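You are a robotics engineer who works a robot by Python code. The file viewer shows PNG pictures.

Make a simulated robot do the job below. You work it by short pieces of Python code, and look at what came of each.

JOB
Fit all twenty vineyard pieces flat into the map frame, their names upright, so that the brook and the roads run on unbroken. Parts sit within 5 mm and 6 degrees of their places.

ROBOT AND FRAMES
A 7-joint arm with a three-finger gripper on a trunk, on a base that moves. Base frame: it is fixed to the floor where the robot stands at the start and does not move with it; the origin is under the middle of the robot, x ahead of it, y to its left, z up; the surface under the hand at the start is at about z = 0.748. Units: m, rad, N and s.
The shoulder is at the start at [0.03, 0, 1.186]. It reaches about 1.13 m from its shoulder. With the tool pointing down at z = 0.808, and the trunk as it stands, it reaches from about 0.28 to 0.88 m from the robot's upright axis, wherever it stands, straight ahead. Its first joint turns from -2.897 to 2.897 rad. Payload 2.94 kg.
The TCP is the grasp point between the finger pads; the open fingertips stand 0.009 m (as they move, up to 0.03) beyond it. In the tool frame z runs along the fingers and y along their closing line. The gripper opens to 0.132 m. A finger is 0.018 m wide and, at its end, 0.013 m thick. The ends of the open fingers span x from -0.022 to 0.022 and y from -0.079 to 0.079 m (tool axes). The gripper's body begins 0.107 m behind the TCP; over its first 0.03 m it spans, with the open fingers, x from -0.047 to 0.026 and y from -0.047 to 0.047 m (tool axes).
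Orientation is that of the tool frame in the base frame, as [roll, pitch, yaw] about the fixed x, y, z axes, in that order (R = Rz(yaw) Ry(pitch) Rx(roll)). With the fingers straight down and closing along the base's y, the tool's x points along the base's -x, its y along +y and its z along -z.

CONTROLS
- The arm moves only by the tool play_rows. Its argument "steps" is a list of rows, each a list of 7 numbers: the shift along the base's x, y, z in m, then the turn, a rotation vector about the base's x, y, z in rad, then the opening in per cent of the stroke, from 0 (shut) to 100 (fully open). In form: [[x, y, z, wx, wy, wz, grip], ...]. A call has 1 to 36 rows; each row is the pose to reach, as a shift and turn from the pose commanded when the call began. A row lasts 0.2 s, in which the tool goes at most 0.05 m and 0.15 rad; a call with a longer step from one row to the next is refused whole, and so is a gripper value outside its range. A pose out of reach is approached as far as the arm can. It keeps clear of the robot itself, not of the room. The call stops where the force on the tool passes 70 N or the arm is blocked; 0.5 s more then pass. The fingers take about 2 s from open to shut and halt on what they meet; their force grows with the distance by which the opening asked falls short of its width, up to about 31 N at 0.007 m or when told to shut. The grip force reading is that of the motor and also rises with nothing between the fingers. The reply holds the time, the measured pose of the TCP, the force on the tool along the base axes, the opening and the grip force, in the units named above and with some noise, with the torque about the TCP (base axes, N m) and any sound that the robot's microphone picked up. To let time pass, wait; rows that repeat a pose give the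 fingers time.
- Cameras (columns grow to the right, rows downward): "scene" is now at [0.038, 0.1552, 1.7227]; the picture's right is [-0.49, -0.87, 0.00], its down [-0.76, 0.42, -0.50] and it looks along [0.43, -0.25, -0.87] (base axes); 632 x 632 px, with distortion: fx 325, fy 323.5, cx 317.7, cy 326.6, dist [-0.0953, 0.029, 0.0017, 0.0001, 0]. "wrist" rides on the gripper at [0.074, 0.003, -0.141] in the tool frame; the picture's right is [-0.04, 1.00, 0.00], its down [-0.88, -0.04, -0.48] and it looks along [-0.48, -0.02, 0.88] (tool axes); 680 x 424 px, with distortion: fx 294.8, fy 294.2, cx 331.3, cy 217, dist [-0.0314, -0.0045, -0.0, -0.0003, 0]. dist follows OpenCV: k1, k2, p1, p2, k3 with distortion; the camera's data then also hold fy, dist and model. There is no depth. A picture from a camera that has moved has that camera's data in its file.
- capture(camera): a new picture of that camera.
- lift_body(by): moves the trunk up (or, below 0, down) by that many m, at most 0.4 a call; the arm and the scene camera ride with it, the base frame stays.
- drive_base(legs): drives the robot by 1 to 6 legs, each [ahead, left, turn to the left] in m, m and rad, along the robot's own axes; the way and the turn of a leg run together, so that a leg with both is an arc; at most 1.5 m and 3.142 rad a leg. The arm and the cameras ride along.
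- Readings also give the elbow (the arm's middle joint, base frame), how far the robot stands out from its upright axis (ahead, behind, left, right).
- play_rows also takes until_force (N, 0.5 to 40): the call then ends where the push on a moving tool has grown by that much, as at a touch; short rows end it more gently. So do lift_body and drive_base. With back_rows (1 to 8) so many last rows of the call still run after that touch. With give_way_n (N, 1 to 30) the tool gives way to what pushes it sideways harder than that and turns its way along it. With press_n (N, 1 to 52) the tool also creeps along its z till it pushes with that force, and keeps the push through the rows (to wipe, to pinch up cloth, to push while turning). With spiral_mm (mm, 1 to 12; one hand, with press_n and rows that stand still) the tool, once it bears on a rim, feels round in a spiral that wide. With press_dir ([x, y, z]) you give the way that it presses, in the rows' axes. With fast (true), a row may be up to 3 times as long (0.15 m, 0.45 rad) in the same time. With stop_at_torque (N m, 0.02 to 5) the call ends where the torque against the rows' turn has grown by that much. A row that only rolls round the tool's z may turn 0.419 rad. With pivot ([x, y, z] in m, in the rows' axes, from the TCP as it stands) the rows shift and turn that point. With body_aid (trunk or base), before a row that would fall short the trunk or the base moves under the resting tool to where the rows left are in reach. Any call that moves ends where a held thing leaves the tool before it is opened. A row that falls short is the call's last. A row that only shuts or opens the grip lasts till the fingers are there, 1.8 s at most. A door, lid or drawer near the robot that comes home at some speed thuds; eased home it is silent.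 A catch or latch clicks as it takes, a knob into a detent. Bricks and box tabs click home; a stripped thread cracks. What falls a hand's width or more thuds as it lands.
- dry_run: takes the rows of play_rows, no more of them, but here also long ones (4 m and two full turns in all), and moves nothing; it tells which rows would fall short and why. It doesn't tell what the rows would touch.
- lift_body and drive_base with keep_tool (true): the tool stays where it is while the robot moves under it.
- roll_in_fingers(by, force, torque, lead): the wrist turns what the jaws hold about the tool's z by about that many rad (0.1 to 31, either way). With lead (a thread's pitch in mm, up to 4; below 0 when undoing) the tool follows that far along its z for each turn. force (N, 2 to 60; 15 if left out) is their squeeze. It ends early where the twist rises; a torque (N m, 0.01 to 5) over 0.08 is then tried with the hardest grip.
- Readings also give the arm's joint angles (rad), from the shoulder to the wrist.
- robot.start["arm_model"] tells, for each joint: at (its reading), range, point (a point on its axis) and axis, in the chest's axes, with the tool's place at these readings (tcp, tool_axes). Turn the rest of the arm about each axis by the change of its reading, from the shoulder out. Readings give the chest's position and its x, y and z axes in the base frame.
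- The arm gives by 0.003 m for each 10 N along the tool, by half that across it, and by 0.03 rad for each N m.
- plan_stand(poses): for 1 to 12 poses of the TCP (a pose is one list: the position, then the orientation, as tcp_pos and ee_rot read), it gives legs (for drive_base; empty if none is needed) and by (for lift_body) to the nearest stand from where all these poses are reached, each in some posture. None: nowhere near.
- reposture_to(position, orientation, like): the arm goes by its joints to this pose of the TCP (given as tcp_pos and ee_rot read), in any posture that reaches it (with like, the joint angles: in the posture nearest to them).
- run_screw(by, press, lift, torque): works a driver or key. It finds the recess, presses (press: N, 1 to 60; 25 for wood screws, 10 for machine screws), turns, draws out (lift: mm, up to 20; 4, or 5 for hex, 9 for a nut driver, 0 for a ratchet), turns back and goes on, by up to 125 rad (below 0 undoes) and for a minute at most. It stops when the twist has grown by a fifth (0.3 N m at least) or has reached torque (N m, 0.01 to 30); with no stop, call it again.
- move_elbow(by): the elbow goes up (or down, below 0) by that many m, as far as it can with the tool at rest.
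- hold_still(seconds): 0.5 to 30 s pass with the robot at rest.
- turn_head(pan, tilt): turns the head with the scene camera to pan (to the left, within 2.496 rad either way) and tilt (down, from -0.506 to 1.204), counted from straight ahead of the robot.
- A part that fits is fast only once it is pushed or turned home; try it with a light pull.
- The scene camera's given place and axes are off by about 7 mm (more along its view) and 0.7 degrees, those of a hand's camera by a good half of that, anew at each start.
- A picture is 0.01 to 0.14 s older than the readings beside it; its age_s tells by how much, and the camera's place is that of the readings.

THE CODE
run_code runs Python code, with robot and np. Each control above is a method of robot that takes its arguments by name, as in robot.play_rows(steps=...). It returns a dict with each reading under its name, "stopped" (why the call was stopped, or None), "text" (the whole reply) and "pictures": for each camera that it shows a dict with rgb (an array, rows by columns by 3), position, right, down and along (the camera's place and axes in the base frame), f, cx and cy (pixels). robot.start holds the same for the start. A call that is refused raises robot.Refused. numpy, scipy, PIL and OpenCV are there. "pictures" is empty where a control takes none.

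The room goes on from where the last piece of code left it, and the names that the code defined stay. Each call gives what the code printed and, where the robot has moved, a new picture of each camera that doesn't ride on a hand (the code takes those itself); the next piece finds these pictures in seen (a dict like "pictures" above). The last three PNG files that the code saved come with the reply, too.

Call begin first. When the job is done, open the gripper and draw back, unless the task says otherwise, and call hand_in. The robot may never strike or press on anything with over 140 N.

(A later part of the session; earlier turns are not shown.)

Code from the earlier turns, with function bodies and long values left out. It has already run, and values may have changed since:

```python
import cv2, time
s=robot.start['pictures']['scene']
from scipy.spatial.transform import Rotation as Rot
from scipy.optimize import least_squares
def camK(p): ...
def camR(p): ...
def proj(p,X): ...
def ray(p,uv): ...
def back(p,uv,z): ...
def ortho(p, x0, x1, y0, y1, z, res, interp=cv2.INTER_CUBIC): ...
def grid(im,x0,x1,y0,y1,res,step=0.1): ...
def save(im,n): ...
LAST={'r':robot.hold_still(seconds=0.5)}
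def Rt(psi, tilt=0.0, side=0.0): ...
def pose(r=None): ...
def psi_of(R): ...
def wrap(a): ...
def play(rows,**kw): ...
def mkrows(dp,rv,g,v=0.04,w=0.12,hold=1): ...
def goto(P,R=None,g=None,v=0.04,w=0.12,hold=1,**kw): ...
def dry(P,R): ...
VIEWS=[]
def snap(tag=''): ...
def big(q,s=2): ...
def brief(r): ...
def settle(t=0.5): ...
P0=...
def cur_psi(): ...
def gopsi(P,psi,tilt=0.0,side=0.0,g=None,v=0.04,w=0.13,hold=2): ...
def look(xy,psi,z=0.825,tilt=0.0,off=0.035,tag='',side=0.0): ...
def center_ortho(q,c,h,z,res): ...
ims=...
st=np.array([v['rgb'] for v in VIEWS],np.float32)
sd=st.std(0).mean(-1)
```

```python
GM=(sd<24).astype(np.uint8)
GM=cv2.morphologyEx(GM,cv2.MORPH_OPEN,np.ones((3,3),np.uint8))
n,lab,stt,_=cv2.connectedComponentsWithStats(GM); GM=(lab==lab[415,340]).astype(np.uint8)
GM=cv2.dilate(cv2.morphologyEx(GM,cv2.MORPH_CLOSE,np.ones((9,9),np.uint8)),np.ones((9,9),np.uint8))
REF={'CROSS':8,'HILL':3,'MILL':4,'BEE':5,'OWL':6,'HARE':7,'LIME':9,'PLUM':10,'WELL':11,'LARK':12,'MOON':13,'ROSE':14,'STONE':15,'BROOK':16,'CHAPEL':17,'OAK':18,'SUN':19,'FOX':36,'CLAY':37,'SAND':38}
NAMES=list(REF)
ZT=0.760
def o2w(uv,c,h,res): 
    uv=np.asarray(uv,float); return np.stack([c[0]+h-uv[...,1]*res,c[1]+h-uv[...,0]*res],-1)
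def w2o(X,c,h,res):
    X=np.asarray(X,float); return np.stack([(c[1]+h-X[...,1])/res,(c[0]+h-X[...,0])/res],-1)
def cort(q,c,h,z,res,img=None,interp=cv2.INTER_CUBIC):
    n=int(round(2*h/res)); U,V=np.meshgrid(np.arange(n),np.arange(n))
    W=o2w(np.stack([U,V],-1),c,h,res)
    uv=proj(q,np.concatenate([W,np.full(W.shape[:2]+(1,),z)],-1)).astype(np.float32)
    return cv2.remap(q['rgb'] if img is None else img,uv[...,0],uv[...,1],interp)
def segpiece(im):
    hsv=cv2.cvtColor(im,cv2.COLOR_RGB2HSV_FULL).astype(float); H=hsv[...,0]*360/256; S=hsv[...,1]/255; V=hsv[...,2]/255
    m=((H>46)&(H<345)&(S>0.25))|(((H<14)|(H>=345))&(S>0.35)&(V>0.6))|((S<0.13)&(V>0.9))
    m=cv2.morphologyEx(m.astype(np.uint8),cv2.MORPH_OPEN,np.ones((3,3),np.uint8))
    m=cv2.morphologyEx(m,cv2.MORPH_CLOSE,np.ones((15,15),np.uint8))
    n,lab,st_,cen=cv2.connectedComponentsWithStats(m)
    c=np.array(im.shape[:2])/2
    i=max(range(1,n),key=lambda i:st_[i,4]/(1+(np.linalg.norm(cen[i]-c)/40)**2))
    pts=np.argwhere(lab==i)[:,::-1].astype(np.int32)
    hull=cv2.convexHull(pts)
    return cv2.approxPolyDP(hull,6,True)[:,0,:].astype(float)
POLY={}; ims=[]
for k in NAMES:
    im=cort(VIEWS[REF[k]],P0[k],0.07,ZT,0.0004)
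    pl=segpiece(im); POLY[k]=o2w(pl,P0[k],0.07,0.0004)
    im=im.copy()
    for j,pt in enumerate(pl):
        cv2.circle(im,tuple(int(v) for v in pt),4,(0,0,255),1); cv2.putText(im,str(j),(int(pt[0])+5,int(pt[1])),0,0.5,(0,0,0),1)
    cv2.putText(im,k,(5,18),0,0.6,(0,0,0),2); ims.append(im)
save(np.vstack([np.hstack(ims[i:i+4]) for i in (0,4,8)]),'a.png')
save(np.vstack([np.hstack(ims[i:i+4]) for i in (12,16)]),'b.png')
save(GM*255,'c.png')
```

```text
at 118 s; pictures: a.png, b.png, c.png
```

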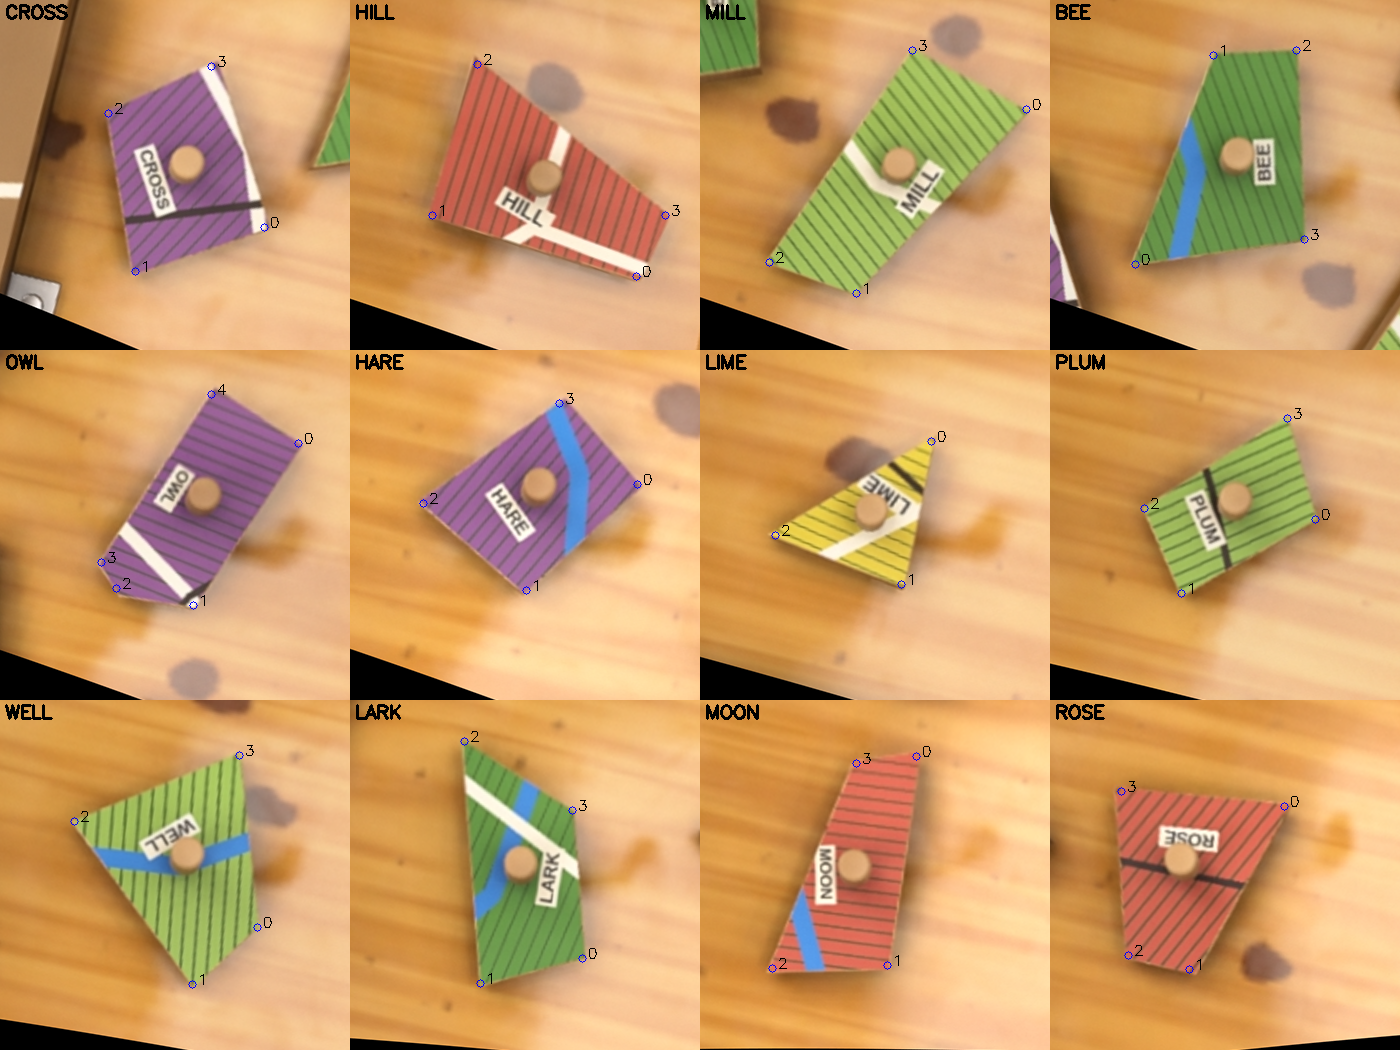

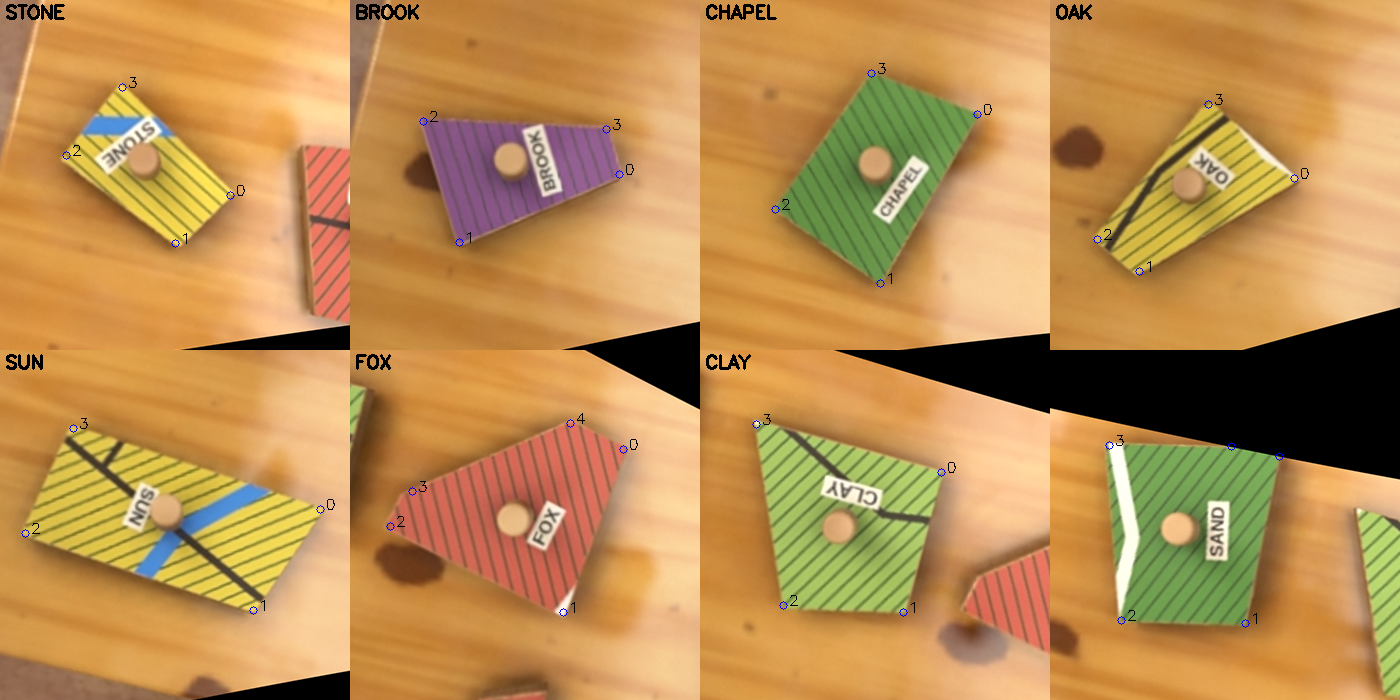

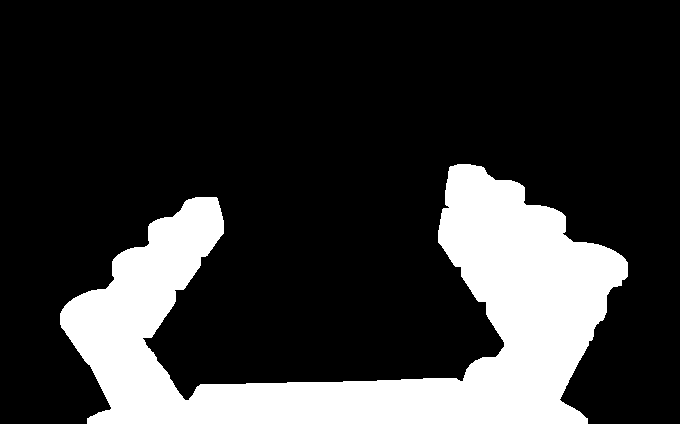

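```python
REF['SAND']=37
im=cort(VIEWS[37],P0['SAND'],0.07,ZT,0.0004); POLY['SAND']=o2w(segpiece(im),P0['SAND'],0.07,0.0004); print(POLY['SAND'])
CAL=np.zeros(6); VC={}
def fix(q,cal=None,vc=None):
    cal=CAL if cal is None else cal
    if vc is None: vc=VC.get(q['id'],np.zeros(6))
    R=camR(q); u,_,vt=np.linalg.svd(R); R=u@vt
    Rn=Rot.from_rotvec(vc[3:]).as_matrix()@R@Rot.from_rotvec(cal[3:]).as_matrix()
    o=dict(q); o['position']=q['position']+R@cal[:3]+vc[:3]
    o['right'],o['down'],o['along']=Rn[:,0],Rn[:,1],Rn[:,2]
    return o
def centroid(P):
    x,y=P[:,0],P[:,1]; x2,y2=np.roll(x,-1),np.roll(y,-1); cr=x*y2-x2*y; A=cr.sum()/2
    return np.array([((x+x2)*cr).sum(),((y+y2)*cr).sum()])/(6*A)
def area(P):
    x,y=P[:,0],P[:,1]; return (x*np.roll(y,-1)-np.roll(x,-1)*y).sum()/2
def polymask(P,c,h,res):
    n=int(round(2*h/res)); m=np.zeros((n,n),np.uint8)
    cv2.fillPoly(m,[np.round(w2o(P,c,h,res)*16).astype(np.int32)],1,shift=4); return m
FREE=(1-GM).astype(np.uint8); FREE[:3]=0; FREE[-3:]=0; FREE[:,:3]=0; FREE[:,-3:]=0
obs=[]
for k in NAMES:
    qr=fix(VIEWS[REF[k]]); c=centroid(POLY[k]); res=0.0006
    T=cort(qr,c,0.066,ZT,res); M=cv2.dilate(polymask(POLY[k],c,0.066,res),np.ones((5,5),np.uint8))
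    cv2.circle(M,(110,110),22,0,-1)
    for q in VIEWS:
        if k=='CROSS' and q['id']<2: continue
        qf=fix(q); uv=proj(qf,np.c_[POLY[k],np.full(len(POLY[k]),ZT)])
        if (uv<0).any() or (uv[:,0]>679).any() or (uv[:,1]>423).any(): continue
        dvec=np.r_[c,ZT]-qf['position']
        if np.linalg.norm(dvec[:2])/abs(dvec[2])>1.3: continue
        vis=cort(qf,c,0.066,ZT,res,FREE,cv2.INTER_NEAREST)
        if (vis*M).sum()<0.97*M.sum(): continue
        I=cort(qf,c,0.066+0.015,ZT,res)
        sc=cv2.matchTemplate(I.astype(np.float32),T.astype(np.float32),cv2.TM_CCOEFF_NORMED,mask=M.astype(np.float32))
        _,mx,_,loc=cv2.minMaxLoc(sc)
        d=-(np.array(loc[::-1])-25)*res
        obs.append((k,q['id'],mx,proj(qf,np.r_[c+d,ZT][None])[0],d))
print(len(obs)); print(np.round(np.percentile([o[2] for o in obs],[5,25,50,75]),2))
good=[o for o in obs if o[2]>0.5]
def resid(x):
    cal=x[:6]; z=x[6]; C=x[7:].reshape(-1,2); F={i:fix(VIEWS[i],cal) for i in set(o[1] for o in good)}
    return np.concatenate([proj(F[o[1]],np.r_[C[NAMES.index(o[0])],z][None])[0]-o[3] for o in good])
x0=np.r_[CAL,ZT,np.concatenate([centroid(POLY[k]) for k in NAMES])]
print('before',np.sqrt(np.mean(resid(x0)**2)))
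sol=least_squares(resid,x0,loss='soft_l1',x_scale=0.01)
rr=resid(sol.x).reshape(-1,2); print('after',np.sqrt(np.mean(rr**2)),np.median(abs(rr))); print(np.round(sol.x[:7],4))
for i in sorted(set(o[1] for o in good)):
    e=np.array([r_ for o,r_ in zip(good,rr) if o[1]==i]); print(i,len(e),np.round(e.mean(0),2),np.round(e.std(0),2))
```

```text
[[0.9508 0.2144]
 [0.8808 0.228 ]
 [0.882  0.2776]
 [0.9524 0.2824]]
106
[0.71 0.81 0.88 0.93]
before 4.684417481080755
after 0.6713147857784415 0.4020338786667139
[ 4.000e-04 -0.000e+00 -7.000e-03 -4.700e-03  1.000e-04 -1.000e-04
  7.566e-01]
0 5 [-0.03 -0.39] [0.24 0.3 ]
1 5 [-0.58  0.21] [0.26 0.19]
2 2 [ 0.12 -1.32] [0.28 0.18]
3 2 [-0.39 -0.11] [0.53 0.09]
4 3 [0.8  0.46] [0.2  0.31]
5 2 [-0.23  0.21] [0.1  0.37]
6 1 [ 0.23 -0.28] [0. 0.]
7 3 [-1.15 -0.01] [0.65 0.38]
8 3 [0.5  0.22] [0.44 0.32]
9 3 [-0.28  0.42] [0.4  0.46]
10 2 [-0.01 -1.16] [0.19 0.09]
11 3 [ 0.05 -0.44] [0.37 0.79]
12 2 [-0.33  1.69] [0.43 0.71]
13 3 [ 0.19 -0.24] [0.14 0.18]
14 4 [-0.06  0.07] [0.07 0.25]
15 2 [ 0.34 -0.24] [0.14 0.05]
16 2 [ 0.19 -0.12] [0.46 0.43]
17 3 [ 0.44 -0.24] [0.36 0.23]
18 3 [-0.28  1.13] [0.2  0.54]
19 3 [-0.19 -1.08] [0.47 0.57]
20 1 [-0.09  0.7 ] [0. 0.]
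21 3 [ 0.11 -0.17] [0.24 0.13]
22 1 [-0.57 -0.71] [0. 0.]
23 2 [ 0.02 -0.45] [0.47 0.44]
24 1 [-1.54  1.5 ] [0. 0.]
26 2 [-0.23  0.23] [0.05 0.  ]
27 3 [-0.2  -0.33] [0.34 0.19]
28 2 [-0.26 -0.56] [0.   0.32]
30 1 [-0.97 -0.62] [0. 0.]
32 1 [-0.75 -0.13] [0. 0.]
33 4 [-0.01  0.95] [0.52 0.38]
34 3 [ 0.96 -0.32] [0.75 0.35]
35 5 [ 0.51 -0.68] [0.23 0.34]
36 4 [-0.7  -0.53] [0.12 0.07]
37 5 [-0.26  0.35] [0.38 0.24]
38 4 [1.01 0.59] [0.56 0.22]
39 3 [-0.04  0.62] [0.29 0.39]
40 2 [-0.02  0.67] [0.07 0.18]
41 3 [1.31 0.38] [0.26 0.4 ]
at 118 s; pictures: none, as the robot has not moved
```

```python
CAL=sol.x[:6].copy(); ZT0=ZT; ZT=sol.x[6]
# move the polygons to the corrected geometry
for k in NAMES:
    uv=proj(fix(VIEWS[REF[k]],np.zeros(6)),np.c_[POLY[k],np.full(len(POLY[k]),ZT0)])
    POLY[k]=back(fix(VIEWS[REF[k]]),uv,ZT)[:,:2]
FC=np.array([0.46,-0.115])
ims=[cort(fix(VIEWS[i]),FC,0.245,0.760,0.0007) for i in (0,25,30,41)]
save(np.vstack([np.hstack(ims[:2]),np.hstack(ims[2:])]),'a.png')
```

```text
at 118 s; pictures: a.png
```

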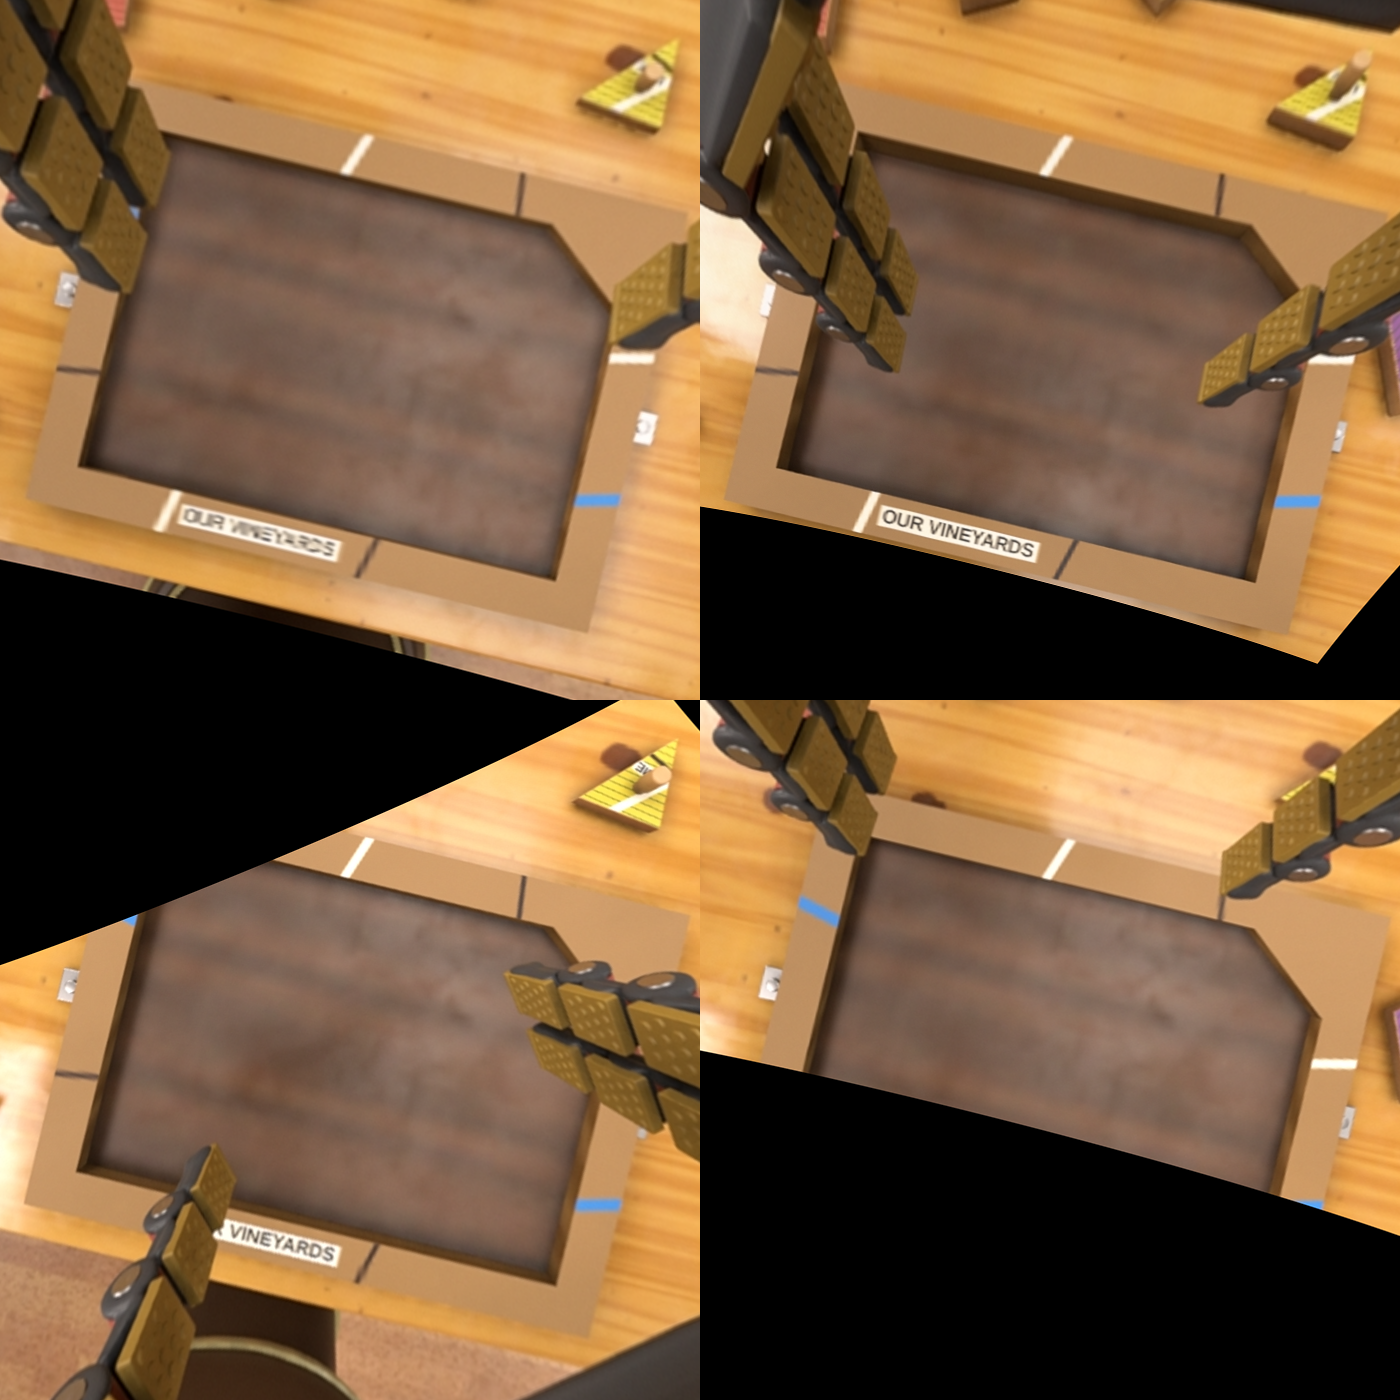

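```python
from scipy.ndimage import map_coordinates, gaussian_filter1d, gaussian_filter
from scipy.sparse import lil_matrix
ZF=0.760
FIN=o2w(np.array([(158,133),(553,224),(620,317),(556,580),(78,466)]),FC,0.245,0.0007)
STR=[((344,174),(370,136),4.5),((520,215),(523,174),2.5),((611,359),(654,359),4.5),((576,501),(619,500),6.5),((377,540),(358,577),2.5),((177,491),(158,530),4.5),((99,372),(57,369),2.5),((137,219),(99,200),6.5)]
LINES=[dict(A=FIN[i].copy(),B=FIN[(i+1)%5].copy(),kind='edge',w=0) for i in range(5)]+[dict(A=o2w(np.array(a_),FC,0.245,0.0007),B=o2w(np.array(b_),FC,0.245,0.0007),kind='ridge',w=w_*1e-3) for a_,b_,w_ in STR]
def samp(q,X,img=None):
    uv=proj(q,X); sh=uv.shape[:-1]; u=uv[...,0].ravel(); v=uv[...,1].ravel()
    im=q['rgb'] if img is None else img
    if im.ndim==2: return map_coordinates(im,[v,u],order=0,cval=0).reshape(sh)
    return np.stack([map_coordinates(im[...,c].astype(np.float32),[v,u],order=1,cval=0) for c in range(3)],-1).reshape(sh+(3,))
def pixsize(q,X,n):
    uv=proj(q,np.array([X,X+np.r_[n,0]*1e-3,X+np.r_[-n[1],n[0],0]*1e-3]))
    a_,b_=uv[1]-uv[0],uv[2]-uv[0]; b_=b_/np.linalg.norm(b_)
    return 1e-3/abs(a_[0]*b_[1]-a_[1]*b_[0])
def nrm(A,B):
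    t=(B-A)/np.linalg.norm(B-A); return t,np.array([-t[1],t[0]])
def profile(q,M,t,n,half,rng,z,free,step=1e-4):
    ss=np.arange(-rng,rng+1e-9,step); tt=np.linspace(-half,half,max(5,int(half*2/0.0005)))
    W=M+ss[:,None,None]*n+tt[None,:,None]*t
    X=np.concatenate([W,np.full(W.shape[:2]+(1,),z)],-1)
    if not samp(q,X[::5,::2],free).all(): return None,None
    return ss,samp(q,X)
def measure_lines(q,free,rng=0.003,which=None):
    out=[]
    for li,L in enumerate(LINES):
        if which is not None and li not in which: continue
        t,n=nrm(L['A'],L['B']); ln=np.linalg.norm(L['B']-L['A'])
        m=0.006 if L['kind']=='edge' else 0.004
        k=max(2,int((ln-2*m)/0.022)); half=(ln-2*m)/k/2
        for j in range(k):
            M=L['A']+t*(m+half*(2*j+1)); X=np.r_[M,ZF]
            uv=proj(q,X[None])[0]
            if not(0<uv[0]<680 and 0<uv[1]<424): continue
            ps=pixsize(q,X,n)
            if ps>0.0016: continue
            ss,pr=profile(q,M,t,n,half,rng+L['w']/2+0.002,ZF,free)
            if ss is None: continue
            pr=np.median(pr,1)
            if L['kind']=='edge':
                if n@(M-FC)<0: sg=-1
                else: sg=1
                g=gaussian_filter1d(pr[:,0]+pr[:,1],ps*0.5/1e-4,order=1)*sg
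                gi=np.where(abs(ss)<rng,g,0); i=gi.argmax()
                if g[i]*ps/1e-4<15: continue
                w=np.clip(g-0.5*g[i],0,None)*(abs(ss-ss[i])<2*ps); o=(w*ss).sum()/w.sum()
            else:
                bg=np.linspace(pr[:8].mean(0),pr[-8:].mean(0),len(ss)); d=np.linalg.norm(pr-bg,axis=1)
                if d.max()<40: continue
                w=np.clip(d/d.max()-0.25,0,0.5); o=(w*ss).sum()/w.sum()
            out.append((li,q['id'],proj(q,np.r_[M+o*n,ZF][None])[0],ps,o))
    return out
KH=0.024
def knobmask(q,W,kn,z,r=0.0085):
    # True where the plane point W is hidden by, or is near, the knob
    C=q['position']; top=C[:2]+(kn-C[:2])*(C[2]-z)/(C[2]-z-KH)
    d=top-kn; f=np.clip(((W-kn)@d)/(d@d+1e-12),0,1)
    return np.linalg.norm(W-kn-f[...,None]*d,axis=-1)>r*(1+0.15*f)
def sdist(P,W):
    # signed distance inside convex polygon (positive inside)
    sg=np.sign(area(P)); D=[]
    for i in range(len(P)):
        t,n=nrm(P[i],P[(i+1)%len(P)]); D.append((W-P[i])@n*sg)
    return np.min(D,0)
KNOB={k:centroid(POLY[k]) for k in NAMES}
def align_affine(q,k,d0):
    qr=fix(VIEWS[REF[k]]); c=centroid(POLY[k]); res=0.0005; h=0.066; n=int(2*h/res+.5)
    U,V=np.meshgrid(np.arange(n),np.arange(n)); W=o2w(np.stack([U,V],-1),c,h,res)
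    T=cort(qr,c,h,ZT,res).astype(np.float32); I=cort(q,c+d0,h,ZT,res).astype(np.float32)
    T=cv2.GaussianBlur(T,(0,0),1.2); I=cv2.GaussianBlur(I,(0,0),1.0)
    vis=cv2.erode(cort(q,c+d0,h,ZT,res,FREE,cv2.INTER_NEAREST),np.ones((5,5),np.uint8))
    m=(sdist(POLY[k],W)>0.0003)&knobmask(qr,W,KNOB[k],ZT)&knobmask(q,W+d0,KNOB[k]+d0,ZT)&(vis>0)
    u=U[m].astype(float); v=V[m].astype(float); t=T[m]; un=(u-n/2)/50; vn=(v-n/2)/50
    Gy,Gx=np.gradient(I,axis=(0,1)); pz=np.zeros(6)
    B=np.c_[np.ones(len(u)),un,vn]
    for it in range(15):
        uu=(u+B@pz[:3]).astype(np.float32)[None]; vv=(v+B@pz[3:]).astype(np.float32)[None]
        f=lambda A:np.stack([map_coordinates(A[...,ch],[vv[0],uu[0]],order=1) for ch in range(3)],-1)
        i_,gx,gy=f(I),f(Gx),f(Gy)
        Js=[];rs=[]
        for ch in range(3):
            Q=np.linalg.qr(np.c_[B,t[:,ch]])[0]
            J=np.c_[gx[:,ch,None]*B,gy[:,ch,None]*B]; e=i_[:,ch]
            Js.append(J-Q@(Q.T@J)); rs.append(e-Q@(Q.T@e))
        J=np.vstack(Js); e=np.concatenate(rs); w=1/(1+(e/15)**2)
        Hh=J.T@(J*w[:,None]); dp=-np.linalg.solve(Hh+1e-3*np.eye(6),J.T@(e*w)); pz+=dp
        if abs(dp).max()<0.005: break
    VP=c+(POLY[k]-c)*0.6; vo=w2o(VP,c,h,res); Bv=np.c_[np.ones(len(vo)),(vo-n/2)/50]
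    Wn=o2w(vo+np.c_[Bv@pz[:3],Bv@pz[3:]],c+d0,h,res)
    return proj(q,np.c_[Wn,np.full(len(Wn),ZT)]),np.sqrt(np.mean(e**2)),pz
t0=time.time()
PO=[]
for o in good:
    q=fix(VIEWS[o[1]]); k=o[0]
    cref=[x for x in good if x[0]==k and x[1]==REF[k]][0]
    d0=back(q,o[3],ZT)[0,:2]-back(fix(VIEWS[REF[k]]),cref[3],ZT)[0,:2]
    uv,e,pz=align_affine(q,k,d0); PO.append((k,o[1],uv,e,pz))
print(time.time()-t0, np.round(np.percentile([o[3] for o in PO],[10,50,90,100]),1))
LO=[]
for q in VIEWS: LO+=measure_lines(fix(q),FREE,0.004)
print(len(LO),time.time()-t0)
for li in range(len(LINES)):
    e=[o[4]*1e3 for o in LO if o[0]==li]; print(li,len(e),np.round(np.median(e),2),np.round(np.std(e),2))
```

```text
11.133988618850708 [ 1.3  4.3  6.7 10.3]
519 13.262752771377563
0 133 -0.42 2.08
1 28 -1.84 1.55
2 65 -1.1 2.0
3 80 1.55 1.75
4 84 -0.77 2.03
5 24 -0.61 1.82
6 19 1.14 1.81
7 21 -0.92 2.12
8 14 -0.46 1.54
9 8 0.1 0.98
10 10 0.27 1.04
11 15 0.56 2.23
12 18 -0.3 1.94
at 118 s; pictures: none, as the robot has not moved
```

```python
def undist(q,uv):
    uv=np.asarray(uv,float).reshape(-1,1,2)
    n=cv2.undistortPointsIter(uv,camK(q),np.array(q['dist']),None,None,(3,50,1e-10)).reshape(-1,2)
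    return np.c_[n,np.ones(len(n))]
def runBA(PO,LO,ids,sp=0.0006,sr=0.002,free_f=False,verbose=True):
    global CAL,ZT,ZF
    vi={v:i for i,v in enumerate(ids)}; nv=len(ids)
    R0=[];P0_=[]
    for v in ids:
        u,_,vt=np.linalg.svd(camR(VIEWS[v])); R0.append(u@vt); P0_.append(VIEWS[v]['position'])
    R0=np.array(R0);P0_=np.array(P0_)
    pid={};pts=[];pv=[];pi=[];pn=[]
    for k,v,uv,e,_ in PO:
        W=back(fix(VIEWS[v]),uv,ZT)
        for j in range(len(uv)):
            if (k,j) not in pid: pid[(k,j)]=len(pts); pts.append(W[j,:2])
            pv.append(vi[v]); pi.append(pid[(k,j)])
        pn.append(undist(VIEWS[v],uv))
    pn=np.vstack(pn); pv=np.array(pv); pi=np.array(pi); pts=np.array(pts)
    lv=np.array([vi[o[1]] for o in LO]); ll=np.array([o[0] for o in LO]); ln=undist(VIEWS[0],[o[2] for o in LO]); lp=np.array([o[3] for o in LO])
    LA=np.array([L['A'] for L in LINES]); LB=np.array([L['B'] for L in LINES]); LN=np.array([nrm(L['A'],L['B'])[1] for L in LINES])
    nl=len(LINES)
    def unpack(x): return x[:6],x[6],x[7],x[8:11],x[11:11+6*nv].reshape(-1,6),x[11+6*nv:11+6*nv+2*nl].reshape(-1,2),x[11+6*nv+2*nl:].reshape(-1,2)
    def f(x,parts=False):
        cal,zt,zf,ex,vc,lo,P=unpack(x)
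        R=Rot.from_rotvec(vc[:,3:]).as_matrix()@R0@Rot.from_rotvec(cal[3:]).as_matrix(); C=P0_+R0@cal[:3]+vc[:,:3]
        X=np.c_[P[pi],np.full(len(pi),zt)]-C[pv]; c=np.einsum('nij,ni->nj',R[pv],X)
        sc=1+ex[0]
        r1=(c[:,:2]/c[:,2:]*sc-pn[:,:2])*294.5
        l2=ln.copy(); l2[:,:2]/=sc
        d=np.einsum('nij,nj->ni',R[lv],l2); W=C[lv,:2]+d[:,:2]*((zf-C[lv,2])/d[:,2])[:,None]
        A=LA+LN*lo[:,:1]; B=LB+LN*lo[:,1:]; t=(B-A)/np.linalg.norm(B-A,axis=1)[:,None]; n=np.c_[-t[:,1],t[:,0]]
        r2=((W-A[ll])*n[ll]).sum(1)/lp
        if parts: return r1,r2,A,B
        return np.r_[r1.ravel()/0.15,r2/0.2,(vc[:,:3]/sp).ravel(),(vc[:,3:]/sr).ravel(),ex/(0.01 if free_f else 1e-6)]
    x=np.r_[CAL,ZT,ZF,0,0,0,np.concatenate([VC.get(v,np.zeros(6)) for v in ids]),np.zeros(2*nl),pts.ravel()]
    nm=len(pi)*2+len(lv)
    for it in range(8):
        r0=f(x); J=np.empty((len(r0),len(x)))
        for j in range(len(x)):
            y=x.copy(); y[j]+=1e-7; J[:,j]=(f(y)-r0)/1e-7
        w=np.ones(len(r0)); 
        if it>0: w[:nm]=1/(1+(r0[:nm]/2.5)**2)
        H=J.T@(J*w[:,None]); x=x-np.linalg.solve(H+1e-3*np.eye(len(x)),J.T@(w*r0))
    cal,zt,zf,ex,vc,lo,P=unpack(x); r1,r2,A,B=f(x,True); sig=np.sqrt(np.diag(np.linalg.inv(H)))
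    if verbose:
        print('cal',np.round(cal*1e3,2),'zt,zf',round(zt,5),round(zf,5),'ex',np.round(ex,4),'sig',np.round(sig[:9]*1e3,2))
        print('res px',np.sqrt(np.mean(r1**2)).round(3),np.median(abs(r1)).round(3),np.sqrt(np.mean(r2**2)).round(3),np.median(abs(r2)).round(3),'vc rms',np.round(vc.std(0)*1e3,2))
    return dict(cal=cal,zt=zt,zf=zf,vc=vc,A=A,B=B,P=P,pid=pid,ids=ids,r1=r1,r2=r2)
def accept(S):
    global CAL,ZT,ZF
    old={k:proj(fix(VIEWS[REF[k]]),np.c_[np.r_[POLY[k],KNOB[k][None]],np.full(len(POLY[k])+1,ZT)]) for k in NAMES}
    CAL=S['cal'].copy(); ZT=S['zt']; ZF=S['zf']
    for v,c in zip(S['ids'],S['vc']): VC[v]=c.copy()
    for L,A,B in zip(LINES,S['A'],S['B']): L['A']=A.copy(); L['B']=B.copy()
    for k in NAMES:
        W=back(fix(VIEWS[REF[k]]),old[k],ZT)[:,:2]; POLY[k]=W[:-1]; KNOB[k]=W[-1]
ids=list(range(len(VIEWS)))
S=runBA(PO,LO,ids); accept(S)
for it in range(2):
    LO=[]
    for q in VIEWS: LO+=measure_lines(fix(q),FREE,0.003 if it==0 else 0.002)
    S=runBA(PO,LO,ids); accept(S)
S2=runBA(PO,LO,ids,free_f=True)
for v in ids: print(v,np.round(VC[v]*1e3,1),np.round(VIEWS[v]['tcp'],2))
```

```text
cal [ 0.39 -2.21 -4.66 -7.95  0.15  0.76] zt,zf 0.75394 0.76176 ex [0. 0. 0.] sig [0.13 0.68 1.31 0.41 0.41 0.44 1.47 1.47 0.  ]
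res px 0.101 0.042 1.022 0.047 vc rms [0.47 0.44 0.55 0.93 1.19 1.02]
cal [ 0.34 -2.25 -4.4  -7.65  0.29  0.81] zt,zf 0.75363 0.76153 ex [0. 0. 0.] sig [0.12 0.68 1.3  0.4  0.4  0.44 1.47 1.47 0.  ]
res px 0.101 0.04 0.133 0.046 vc rms [0.44 0.46 0.55 0.86 1.17 1.01]
cal [ 0.34 -2.24 -4.4  -7.64  0.29  0.81] zt,zf 0.75363 0.76153 ex [0. 0. 0.] sig [0.12 0.68 1.3  0.4  0.4  0.44 1.47 1.47 0.  ]
res px 0.101 0.04 0.124 0.046 vc rms [0.44 0.46 0.55 0.87 1.18 1.01]
cal [ 0.35 -2.52 -4.37 -8.02  0.29  0.81] zt,zf 0.75324 0.76114 ex [0.0013 0.     0.    ] sig [0.12 0.71 1.3  0.49 0.4  0.44 1.5  1.5  1.03]
res px 0.101 0.04 0.124 0.047 vc rms [0.45 0.46 0.55 0.85 1.16 1.  ]
0 [-0.4  0.5 -0.3 -0.6  0.6  0.1] [ 0.45 -0.12  1.  ]
1 [-0.   0.1  0.3 -2.   0.5 -1.3] [ 0.42 -0.45  1.  ]
2 [-0.7  0.5 -0.3  1.2  0.7  1.2] [ 0.41 -0.43  0.83]
3 [ 0.2  0.1 -0.1 -1.1  1.3 -1.4] [ 0.32 -0.57  0.82]
4 [ 0.1  0.5  0.4  2.  -1.7 -1.9] [ 0.46 -0.58  0.83]
5 [-0.1 -0.6 -0.1  0.1 -0.5 -0.2] [ 0.54 -0.5   0.82]
6 [-0.3  0.1  0.4 -0.1  0.3  0.4] [ 0.59 -0.61  0.83]
7 [-0.1 -1.  -0.6 -1.   1.1 -0.5] [ 0.67 -0.49  0.83]
8 [ 0.5  0.  -0.9 -0.2 -0.3  1.2] [ 0.49 -0.4   0.83]
9 [ 0.1 -0.6 -0.3 -0.6 -0.1  0.7] [ 0.68 -0.33  0.83]
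10 [-0.9  0.3 -0.3  0.5  2.4 -0. ] [ 0.79 -0.34  0.83]
11 [-0.3  0.4 -0.7 -1.1  0.7 -0.4] [ 0.8  -0.19  0.83]
12 [ 0.7 -0.5 -0.3 -1.  -1.   1.5] [ 0.8  -0.07  0.83]
13 [ 0.3  0.1  0.3  1.6  1.5 -0.3] [0.77 0.05 0.83]
14 [ 0.5  0.3  0.2 -0.1  1.  -0.6] [0.75 0.21 0.83]
15 [-0.5 -0.   0.5  0.7  1.2  1.8] [0.78 0.32 0.83]
16 [-0.4  0.1  0.5  0.4 -0.  -0.3] [0.64 0.35 0.83]
17 [ 0.3  0.4 -0.5  0.2  0.6  1.1] [0.61 0.2  0.83]
18 [ 0.5  0.3  0.5 -0.5 -2.7  0.4] [0.51 0.36 0.83]
19 [-1.5 -0.8  0.7 -0.7  1.  -0.2] [0.45 0.22 0.83]
20 [ 0.6 -0.  -1.2 -0.   0.2  0.9] [0.44 0.04 0.83]
21 [-0.   0.2 -0.4  0.8 -0.2  0.6] [0.61 0.   0.83]
22 [-0.2  0.1 -0.8 -0.8 -0.6 -0.4] [ 0.59 -0.13  0.85]
23 [-0.4  0.5  0.4 -0.1 -0.1 -1.3] [ 0.55 -0.27  0.83]
24 [-0.1 -1.1  0.4  0.1 -2.5  0.1] [ 0.37 -0.26  0.83]
25 [ 0.6 -0.7  1.1  0.4 -1.2  0.1] [ 0.41 -0.11  0.85]
26 [ 0.2  0.2 -0.2 -0.1  1.  -0.7] [ 0.46 -0.14  0.88]
27 [-0.   0.1 -0.6 -0.6 -0.2 -1. ] [ 0.49 -0.33  0.85]
28 [ 0.2  0.2  1.1  0.8 -1.9 -0.7] [ 0.57 -0.36  0.85]
29 [ 0.1  0.1  0.6 -1.2  0.3 -0. ] [ 0.62 -0.11  0.86]
30 [-0.1 -0.  -0.3 -0.1 -0.2 -0.3] [ 0.47 -0.12  0.88]
31 [ 0.5 -0.1 -0.5  0.4 -1.7  0.4] [0.55 0.07 0.85]
32 [ 0.4 -0.5  0.1 -0.6 -1.5  0.4] [0.51 0.04 0.86]
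33 [0.4 0.8 0.3 0.2 0.2 1.2] [0.54 0.23 0.85]
34 [-0.2 -0.8 -0.3 -0.9  0.  -1.9] [0.52 0.23 0.85]
35 [ 0.2 -0.4 -0.1 -0.5 -1.1  0.6] [0.72 0.21 0.84]
36 [-0.   0.5 -0.7 -0.1 -1.7 -1.7] [0.82 0.05 0.83]
37 [-0.2  0.  -0.5  1.9  0.6  1.1] [0.84 0.15 0.83]
38 [-0.5 -0.2  0.9 -0.4 -0.9  2.7] [0.84 0.22 0.83]
39 [ 0.1  0.1  0.2  1.9  1.5 -0.4] [0.82 0.23 0.83]
40 [ 0.1 -0.1  0.8  0.  -1.4 -1.1] [0.83 0.12 0.85]
41 [ 0.8  0.9  0.3  0.3 -1.8  0.7] [ 0.58 -0.11  0.9 ]
at 118 s; pictures: none, as the robot has not moved
```

```python
def measure_poly(q,P,kn,z,free,rng=0.003,maxps=0.0011):
    out=[]; sg=np.sign(area(P))
    for i in range(len(P)):
        A,B=P[i],P[(i+1)%len(P)]; t,n=nrm(A,B); n=-n*sg  # outward
        ln=np.linalg.norm(B-A); m=min(0.004,ln*0.25); k=max(2,int((ln-2*m)/0.007)); half=(ln-2*m)/k/2
        for j in range(k):
            M=A+t*(m+half*(2*j+1)); X=np.r_[M,z]; ps=pixsize(q,X,n)
            if not ps<maxps: continue
            if not knobmask(q,np.array([M-n*0.002,M+t*half,M-t*half]),kn,z).all(): continue
            ss,pr=profile(q,M,t,n,half,rng+0.001,z,free)
            if ss is None: continue
            pr=pr.mean(1); o=0.0; ok=False
            for it in range(3):
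                ci=pr[abs(ss-o+max(0.0014,2*ps)+(0.001 if it==0 and rng>0.002 else 0))<0.0004]; co=pr[abs(ss-o-max(0.0014,2*ps)-(0.001 if it==0 and rng>0.002 else 0))<0.0004]
                if len(ci)==0 or len(co)==0: ok=False;break
                ci=ci.mean(0); co=co.mean(0); u=co/np.linalg.norm(co); d=ci-u*(ci@u)
                if np.linalg.norm(d)<18: ok=False;break
                a_=pr@d/(ci@d); cr=np.where((a_[:-1]>=0.5)&(a_[1:]<0.5))[0]
                if len(cr)==0: ok=False;break
                c_=cr[np.argmin(abs(ss[cr]-o))]; o=ss[c_]+1e-4*(a_[c_]-0.5)/(a_[c_]-a_[c_+1]); ok=True
            if ok: out.append((i,M+o*n,ps,o,n@(q['position'][:2]-M)>0))
    return out
def inter(l1,l2):
    (p1,t1),(p2,t2)=l1,l2; s_=np.linalg.solve(np.c_[t1,-t2],p2-p1); return p1+s_[0]*t1
def fitpoly(P,ob):
    Ls=[];sds=[]
    for i in range(len(P)):
        A,B=P[i],P[(i+1)%len(P)]; t,n=nrm(A,B); M=(A+B)/2
        X=np.array([o[1] for o in ob if o[0]==i]); w0=np.array([1/o[2]**2 for o in ob if o[0]==i])
        if len(X)<2: Ls.append((M,t)); sds.append(-1); continue
        a_=(X-M)@t; b_=(X-M)@n; cf=np.array([np.median(b_),0]); D=np.c_[np.ones(len(a_)),a_]
        for it in range(10):
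            e=b_-D@cf; w=w0/w0.mean()/(1+(e/(0.0005 if it<4 else 0.00015))**2)
            cf=np.linalg.solve(D.T@(D*w[:,None])+np.diag([0,1e-6]),D.T@(w*b_))
        Ls.append((M+cf[0]*n,(t+cf[1]*n)/np.hypot(1,cf[1]))); sds.append(round(np.median(abs(e))*1e3,2))
    return np.array([inter(Ls[i-1],Ls[i]) for i in range(len(P))]),sds
PV={k:[o[1] for o in PO if o[0]==k] for k in NAMES}
for k in NAMES:
    if area(POLY[k])<0: POLY[k]=POLY[k][::-1].copy()
    for rng in (0.0035,0.002,0.002):
        ob=[]
        for v in PV[k]: ob+=measure_poly(fix(VIEWS[v]),POLY[k],KNOB[k],ZT,FREE,rng)
        POLY[k],sds=fitpoly(POLY[k],ob)
    KNOB[k]=centroid(POLY[k])
    print(k,len(ob),sds,np.round(np.linalg.norm(np.roll(POLY[k],-1,0)-POLY[k],axis=1)*1e3,1), 'side/no side',np.round([np.median([o[3] for o in ob if o[4]==s_] or [0])*1e3 for s_ in (True,False)],2))
def drawpoly(im,P,c,h,res,col=(0,0,255),th=1):
    cv2.polylines(im,[np.round(w2o(P,c,h,res)*16).astype(np.int32)],True,col,th,cv2.LINE_AA,shift=4)
ims=[]
for k in NAMES:
    c=centroid(POLY[k]); im=cort(fix(VIEWS[REF[k]]),c,0.0625,ZT,0.00025).copy(); drawpoly(im,POLY[k],c,0.0625,0.00025); ims.append(im)
for j,nm in enumerate('abc'):
    L=(ims[j*9:j*9+9]+[ims[0]*0]*9)[:9]
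    save(np.vstack([np.hstack(L[i:i+3]) for i in (0,3,6)])[:1500 if j<2 else 500],nm+'.png')
```

```text
CROSS 172 [np.float64(0.27), np.float64(0.13), np.float64(0.23), np.float64(0.14)] [51.3 69.1 60.9 73.7] side/no side [ 0.24 -0.07]
HILL 31 [np.float64(0.04), np.float64(0.02), np.float64(0.06), np.float64(0.01)] [104.8  69.5  92.6  30.6] side/no side [-0.  0.]
MILL 102 [np.float64(0.13), np.float64(0.14), np.float64(0.24), np.float64(0.04)] [109.   39.9 105.7  55.1] side/no side [ 0.41 -0.03]
BEE 66 [np.float64(0.04), np.float64(0.31), np.float64(0.19), np.float64(0.06)] [79.5 34.8 95.5 73.7] side/no side [0.19 0.  ]
OWL 81 [np.float64(0.14), np.float64(0.05), np.float64(0.65), np.float64(0.37), np.float64(0.36)] [89.6 16.2 31.8 82.3 44.5] side/no side [ 0.28 -0.1 ]
HARE 99 [np.float64(0.14), np.float64(0.18), np.float64(0.25), np.float64(0.08)] [75.5 59.5 67.1 48.8] side/no side [ 0.11 -0.08]
LIME 100 [np.float64(0.13), np.float64(0.12), np.float64(0.1)] [60.8 65.5 81.2] side/no side [ 0.14 -0.04]
PLUM 72 [np.float64(0.23), np.float64(0.1), np.float64(0.18), np.float64(0.07)] [72.1 40.2 65.2 45.2] side/no side [ 0.09 -0.07]
WELL 112 [np.float64(0.08), np.float64(0.19), np.float64(0.16), np.float64(0.18)] [75.7 85.5 37.2 72.8] side/no side [ 0.24 -0.04]
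LARK 141 [np.float64(0.09), np.float64(0.19), np.float64(0.14), np.float64(0.19)] [ 55.4 103.7  46.   61.6] side/no side [ 0.18 -0.11]
MOON 133 [np.float64(0.21), np.float64(0.36), np.float64(0.11), np.float64(0.03)] [95.1 51.1 91.9 27.8] side/no side [-0.04  0.02]
ROSE 156 [np.float64(0.15), np.float64(0.2), np.float64(0.34), np.float64(0.12)] [72.4 29.1 80.8 72.6] side/no side [0.07 0.03]
STONE 73 [np.float64(0.13), np.float64(0.19), np.float64(0.1), np.float64(0.13)] [41.4 61.9 32.6 66.6] side/no side [ 0.04 -0.11]
BROOK 94 [np.float64(0.06), np.float64(0.14), np.float64(0.11), np.float64(0.1)] [79.8 56.6 75.  21.8] side/no side [ 0.11 -0.03]
CHAPEL 196 [np.float64(0.15), np.float64(0.15), np.float64(0.24), np.float64(0.16)] [69.9 54.6 82.4 48.5] side/no side [ 0.37 -0.07]
OAK 37 [np.float64(0.05), np.float64(0.0), np.float64(0.24), np.float64(0.11)] [76.8 24.  79.3 50.8] side/no side [ 0.22 -0.  ]
SUN 84 [np.float64(0.13), np.float64(0.07), np.float64(0.13), np.float64(0.06)] [ 50.9 103.2  52.7 112.7] side/no side [ 0.09 -0.02]
FOX 115 [np.float64(0.36), np.float64(0.18), np.float64(0.24), np.float64(0.22), np.float64(0.05)] [76.1 16.8 83.5 75.2 24.6] side/no side [-0.    0.03]
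CLAY 136 [np.float64(0.07), np.float64(0.17), np.float64(0.14), np.float64(0.13)] [79.8 51.4 61.1 81.7] side/no side [ 0.16 -0.06]
SAND 88 [np.float64(0.37), np.float64(0.11), np.float64(0.06), np.float64(0.1)] [74.9 53.9 75.5 70.4] side/no side [ 0.05 -0.13]
at 118 s; pictures: a.png, b.png, c.png
```

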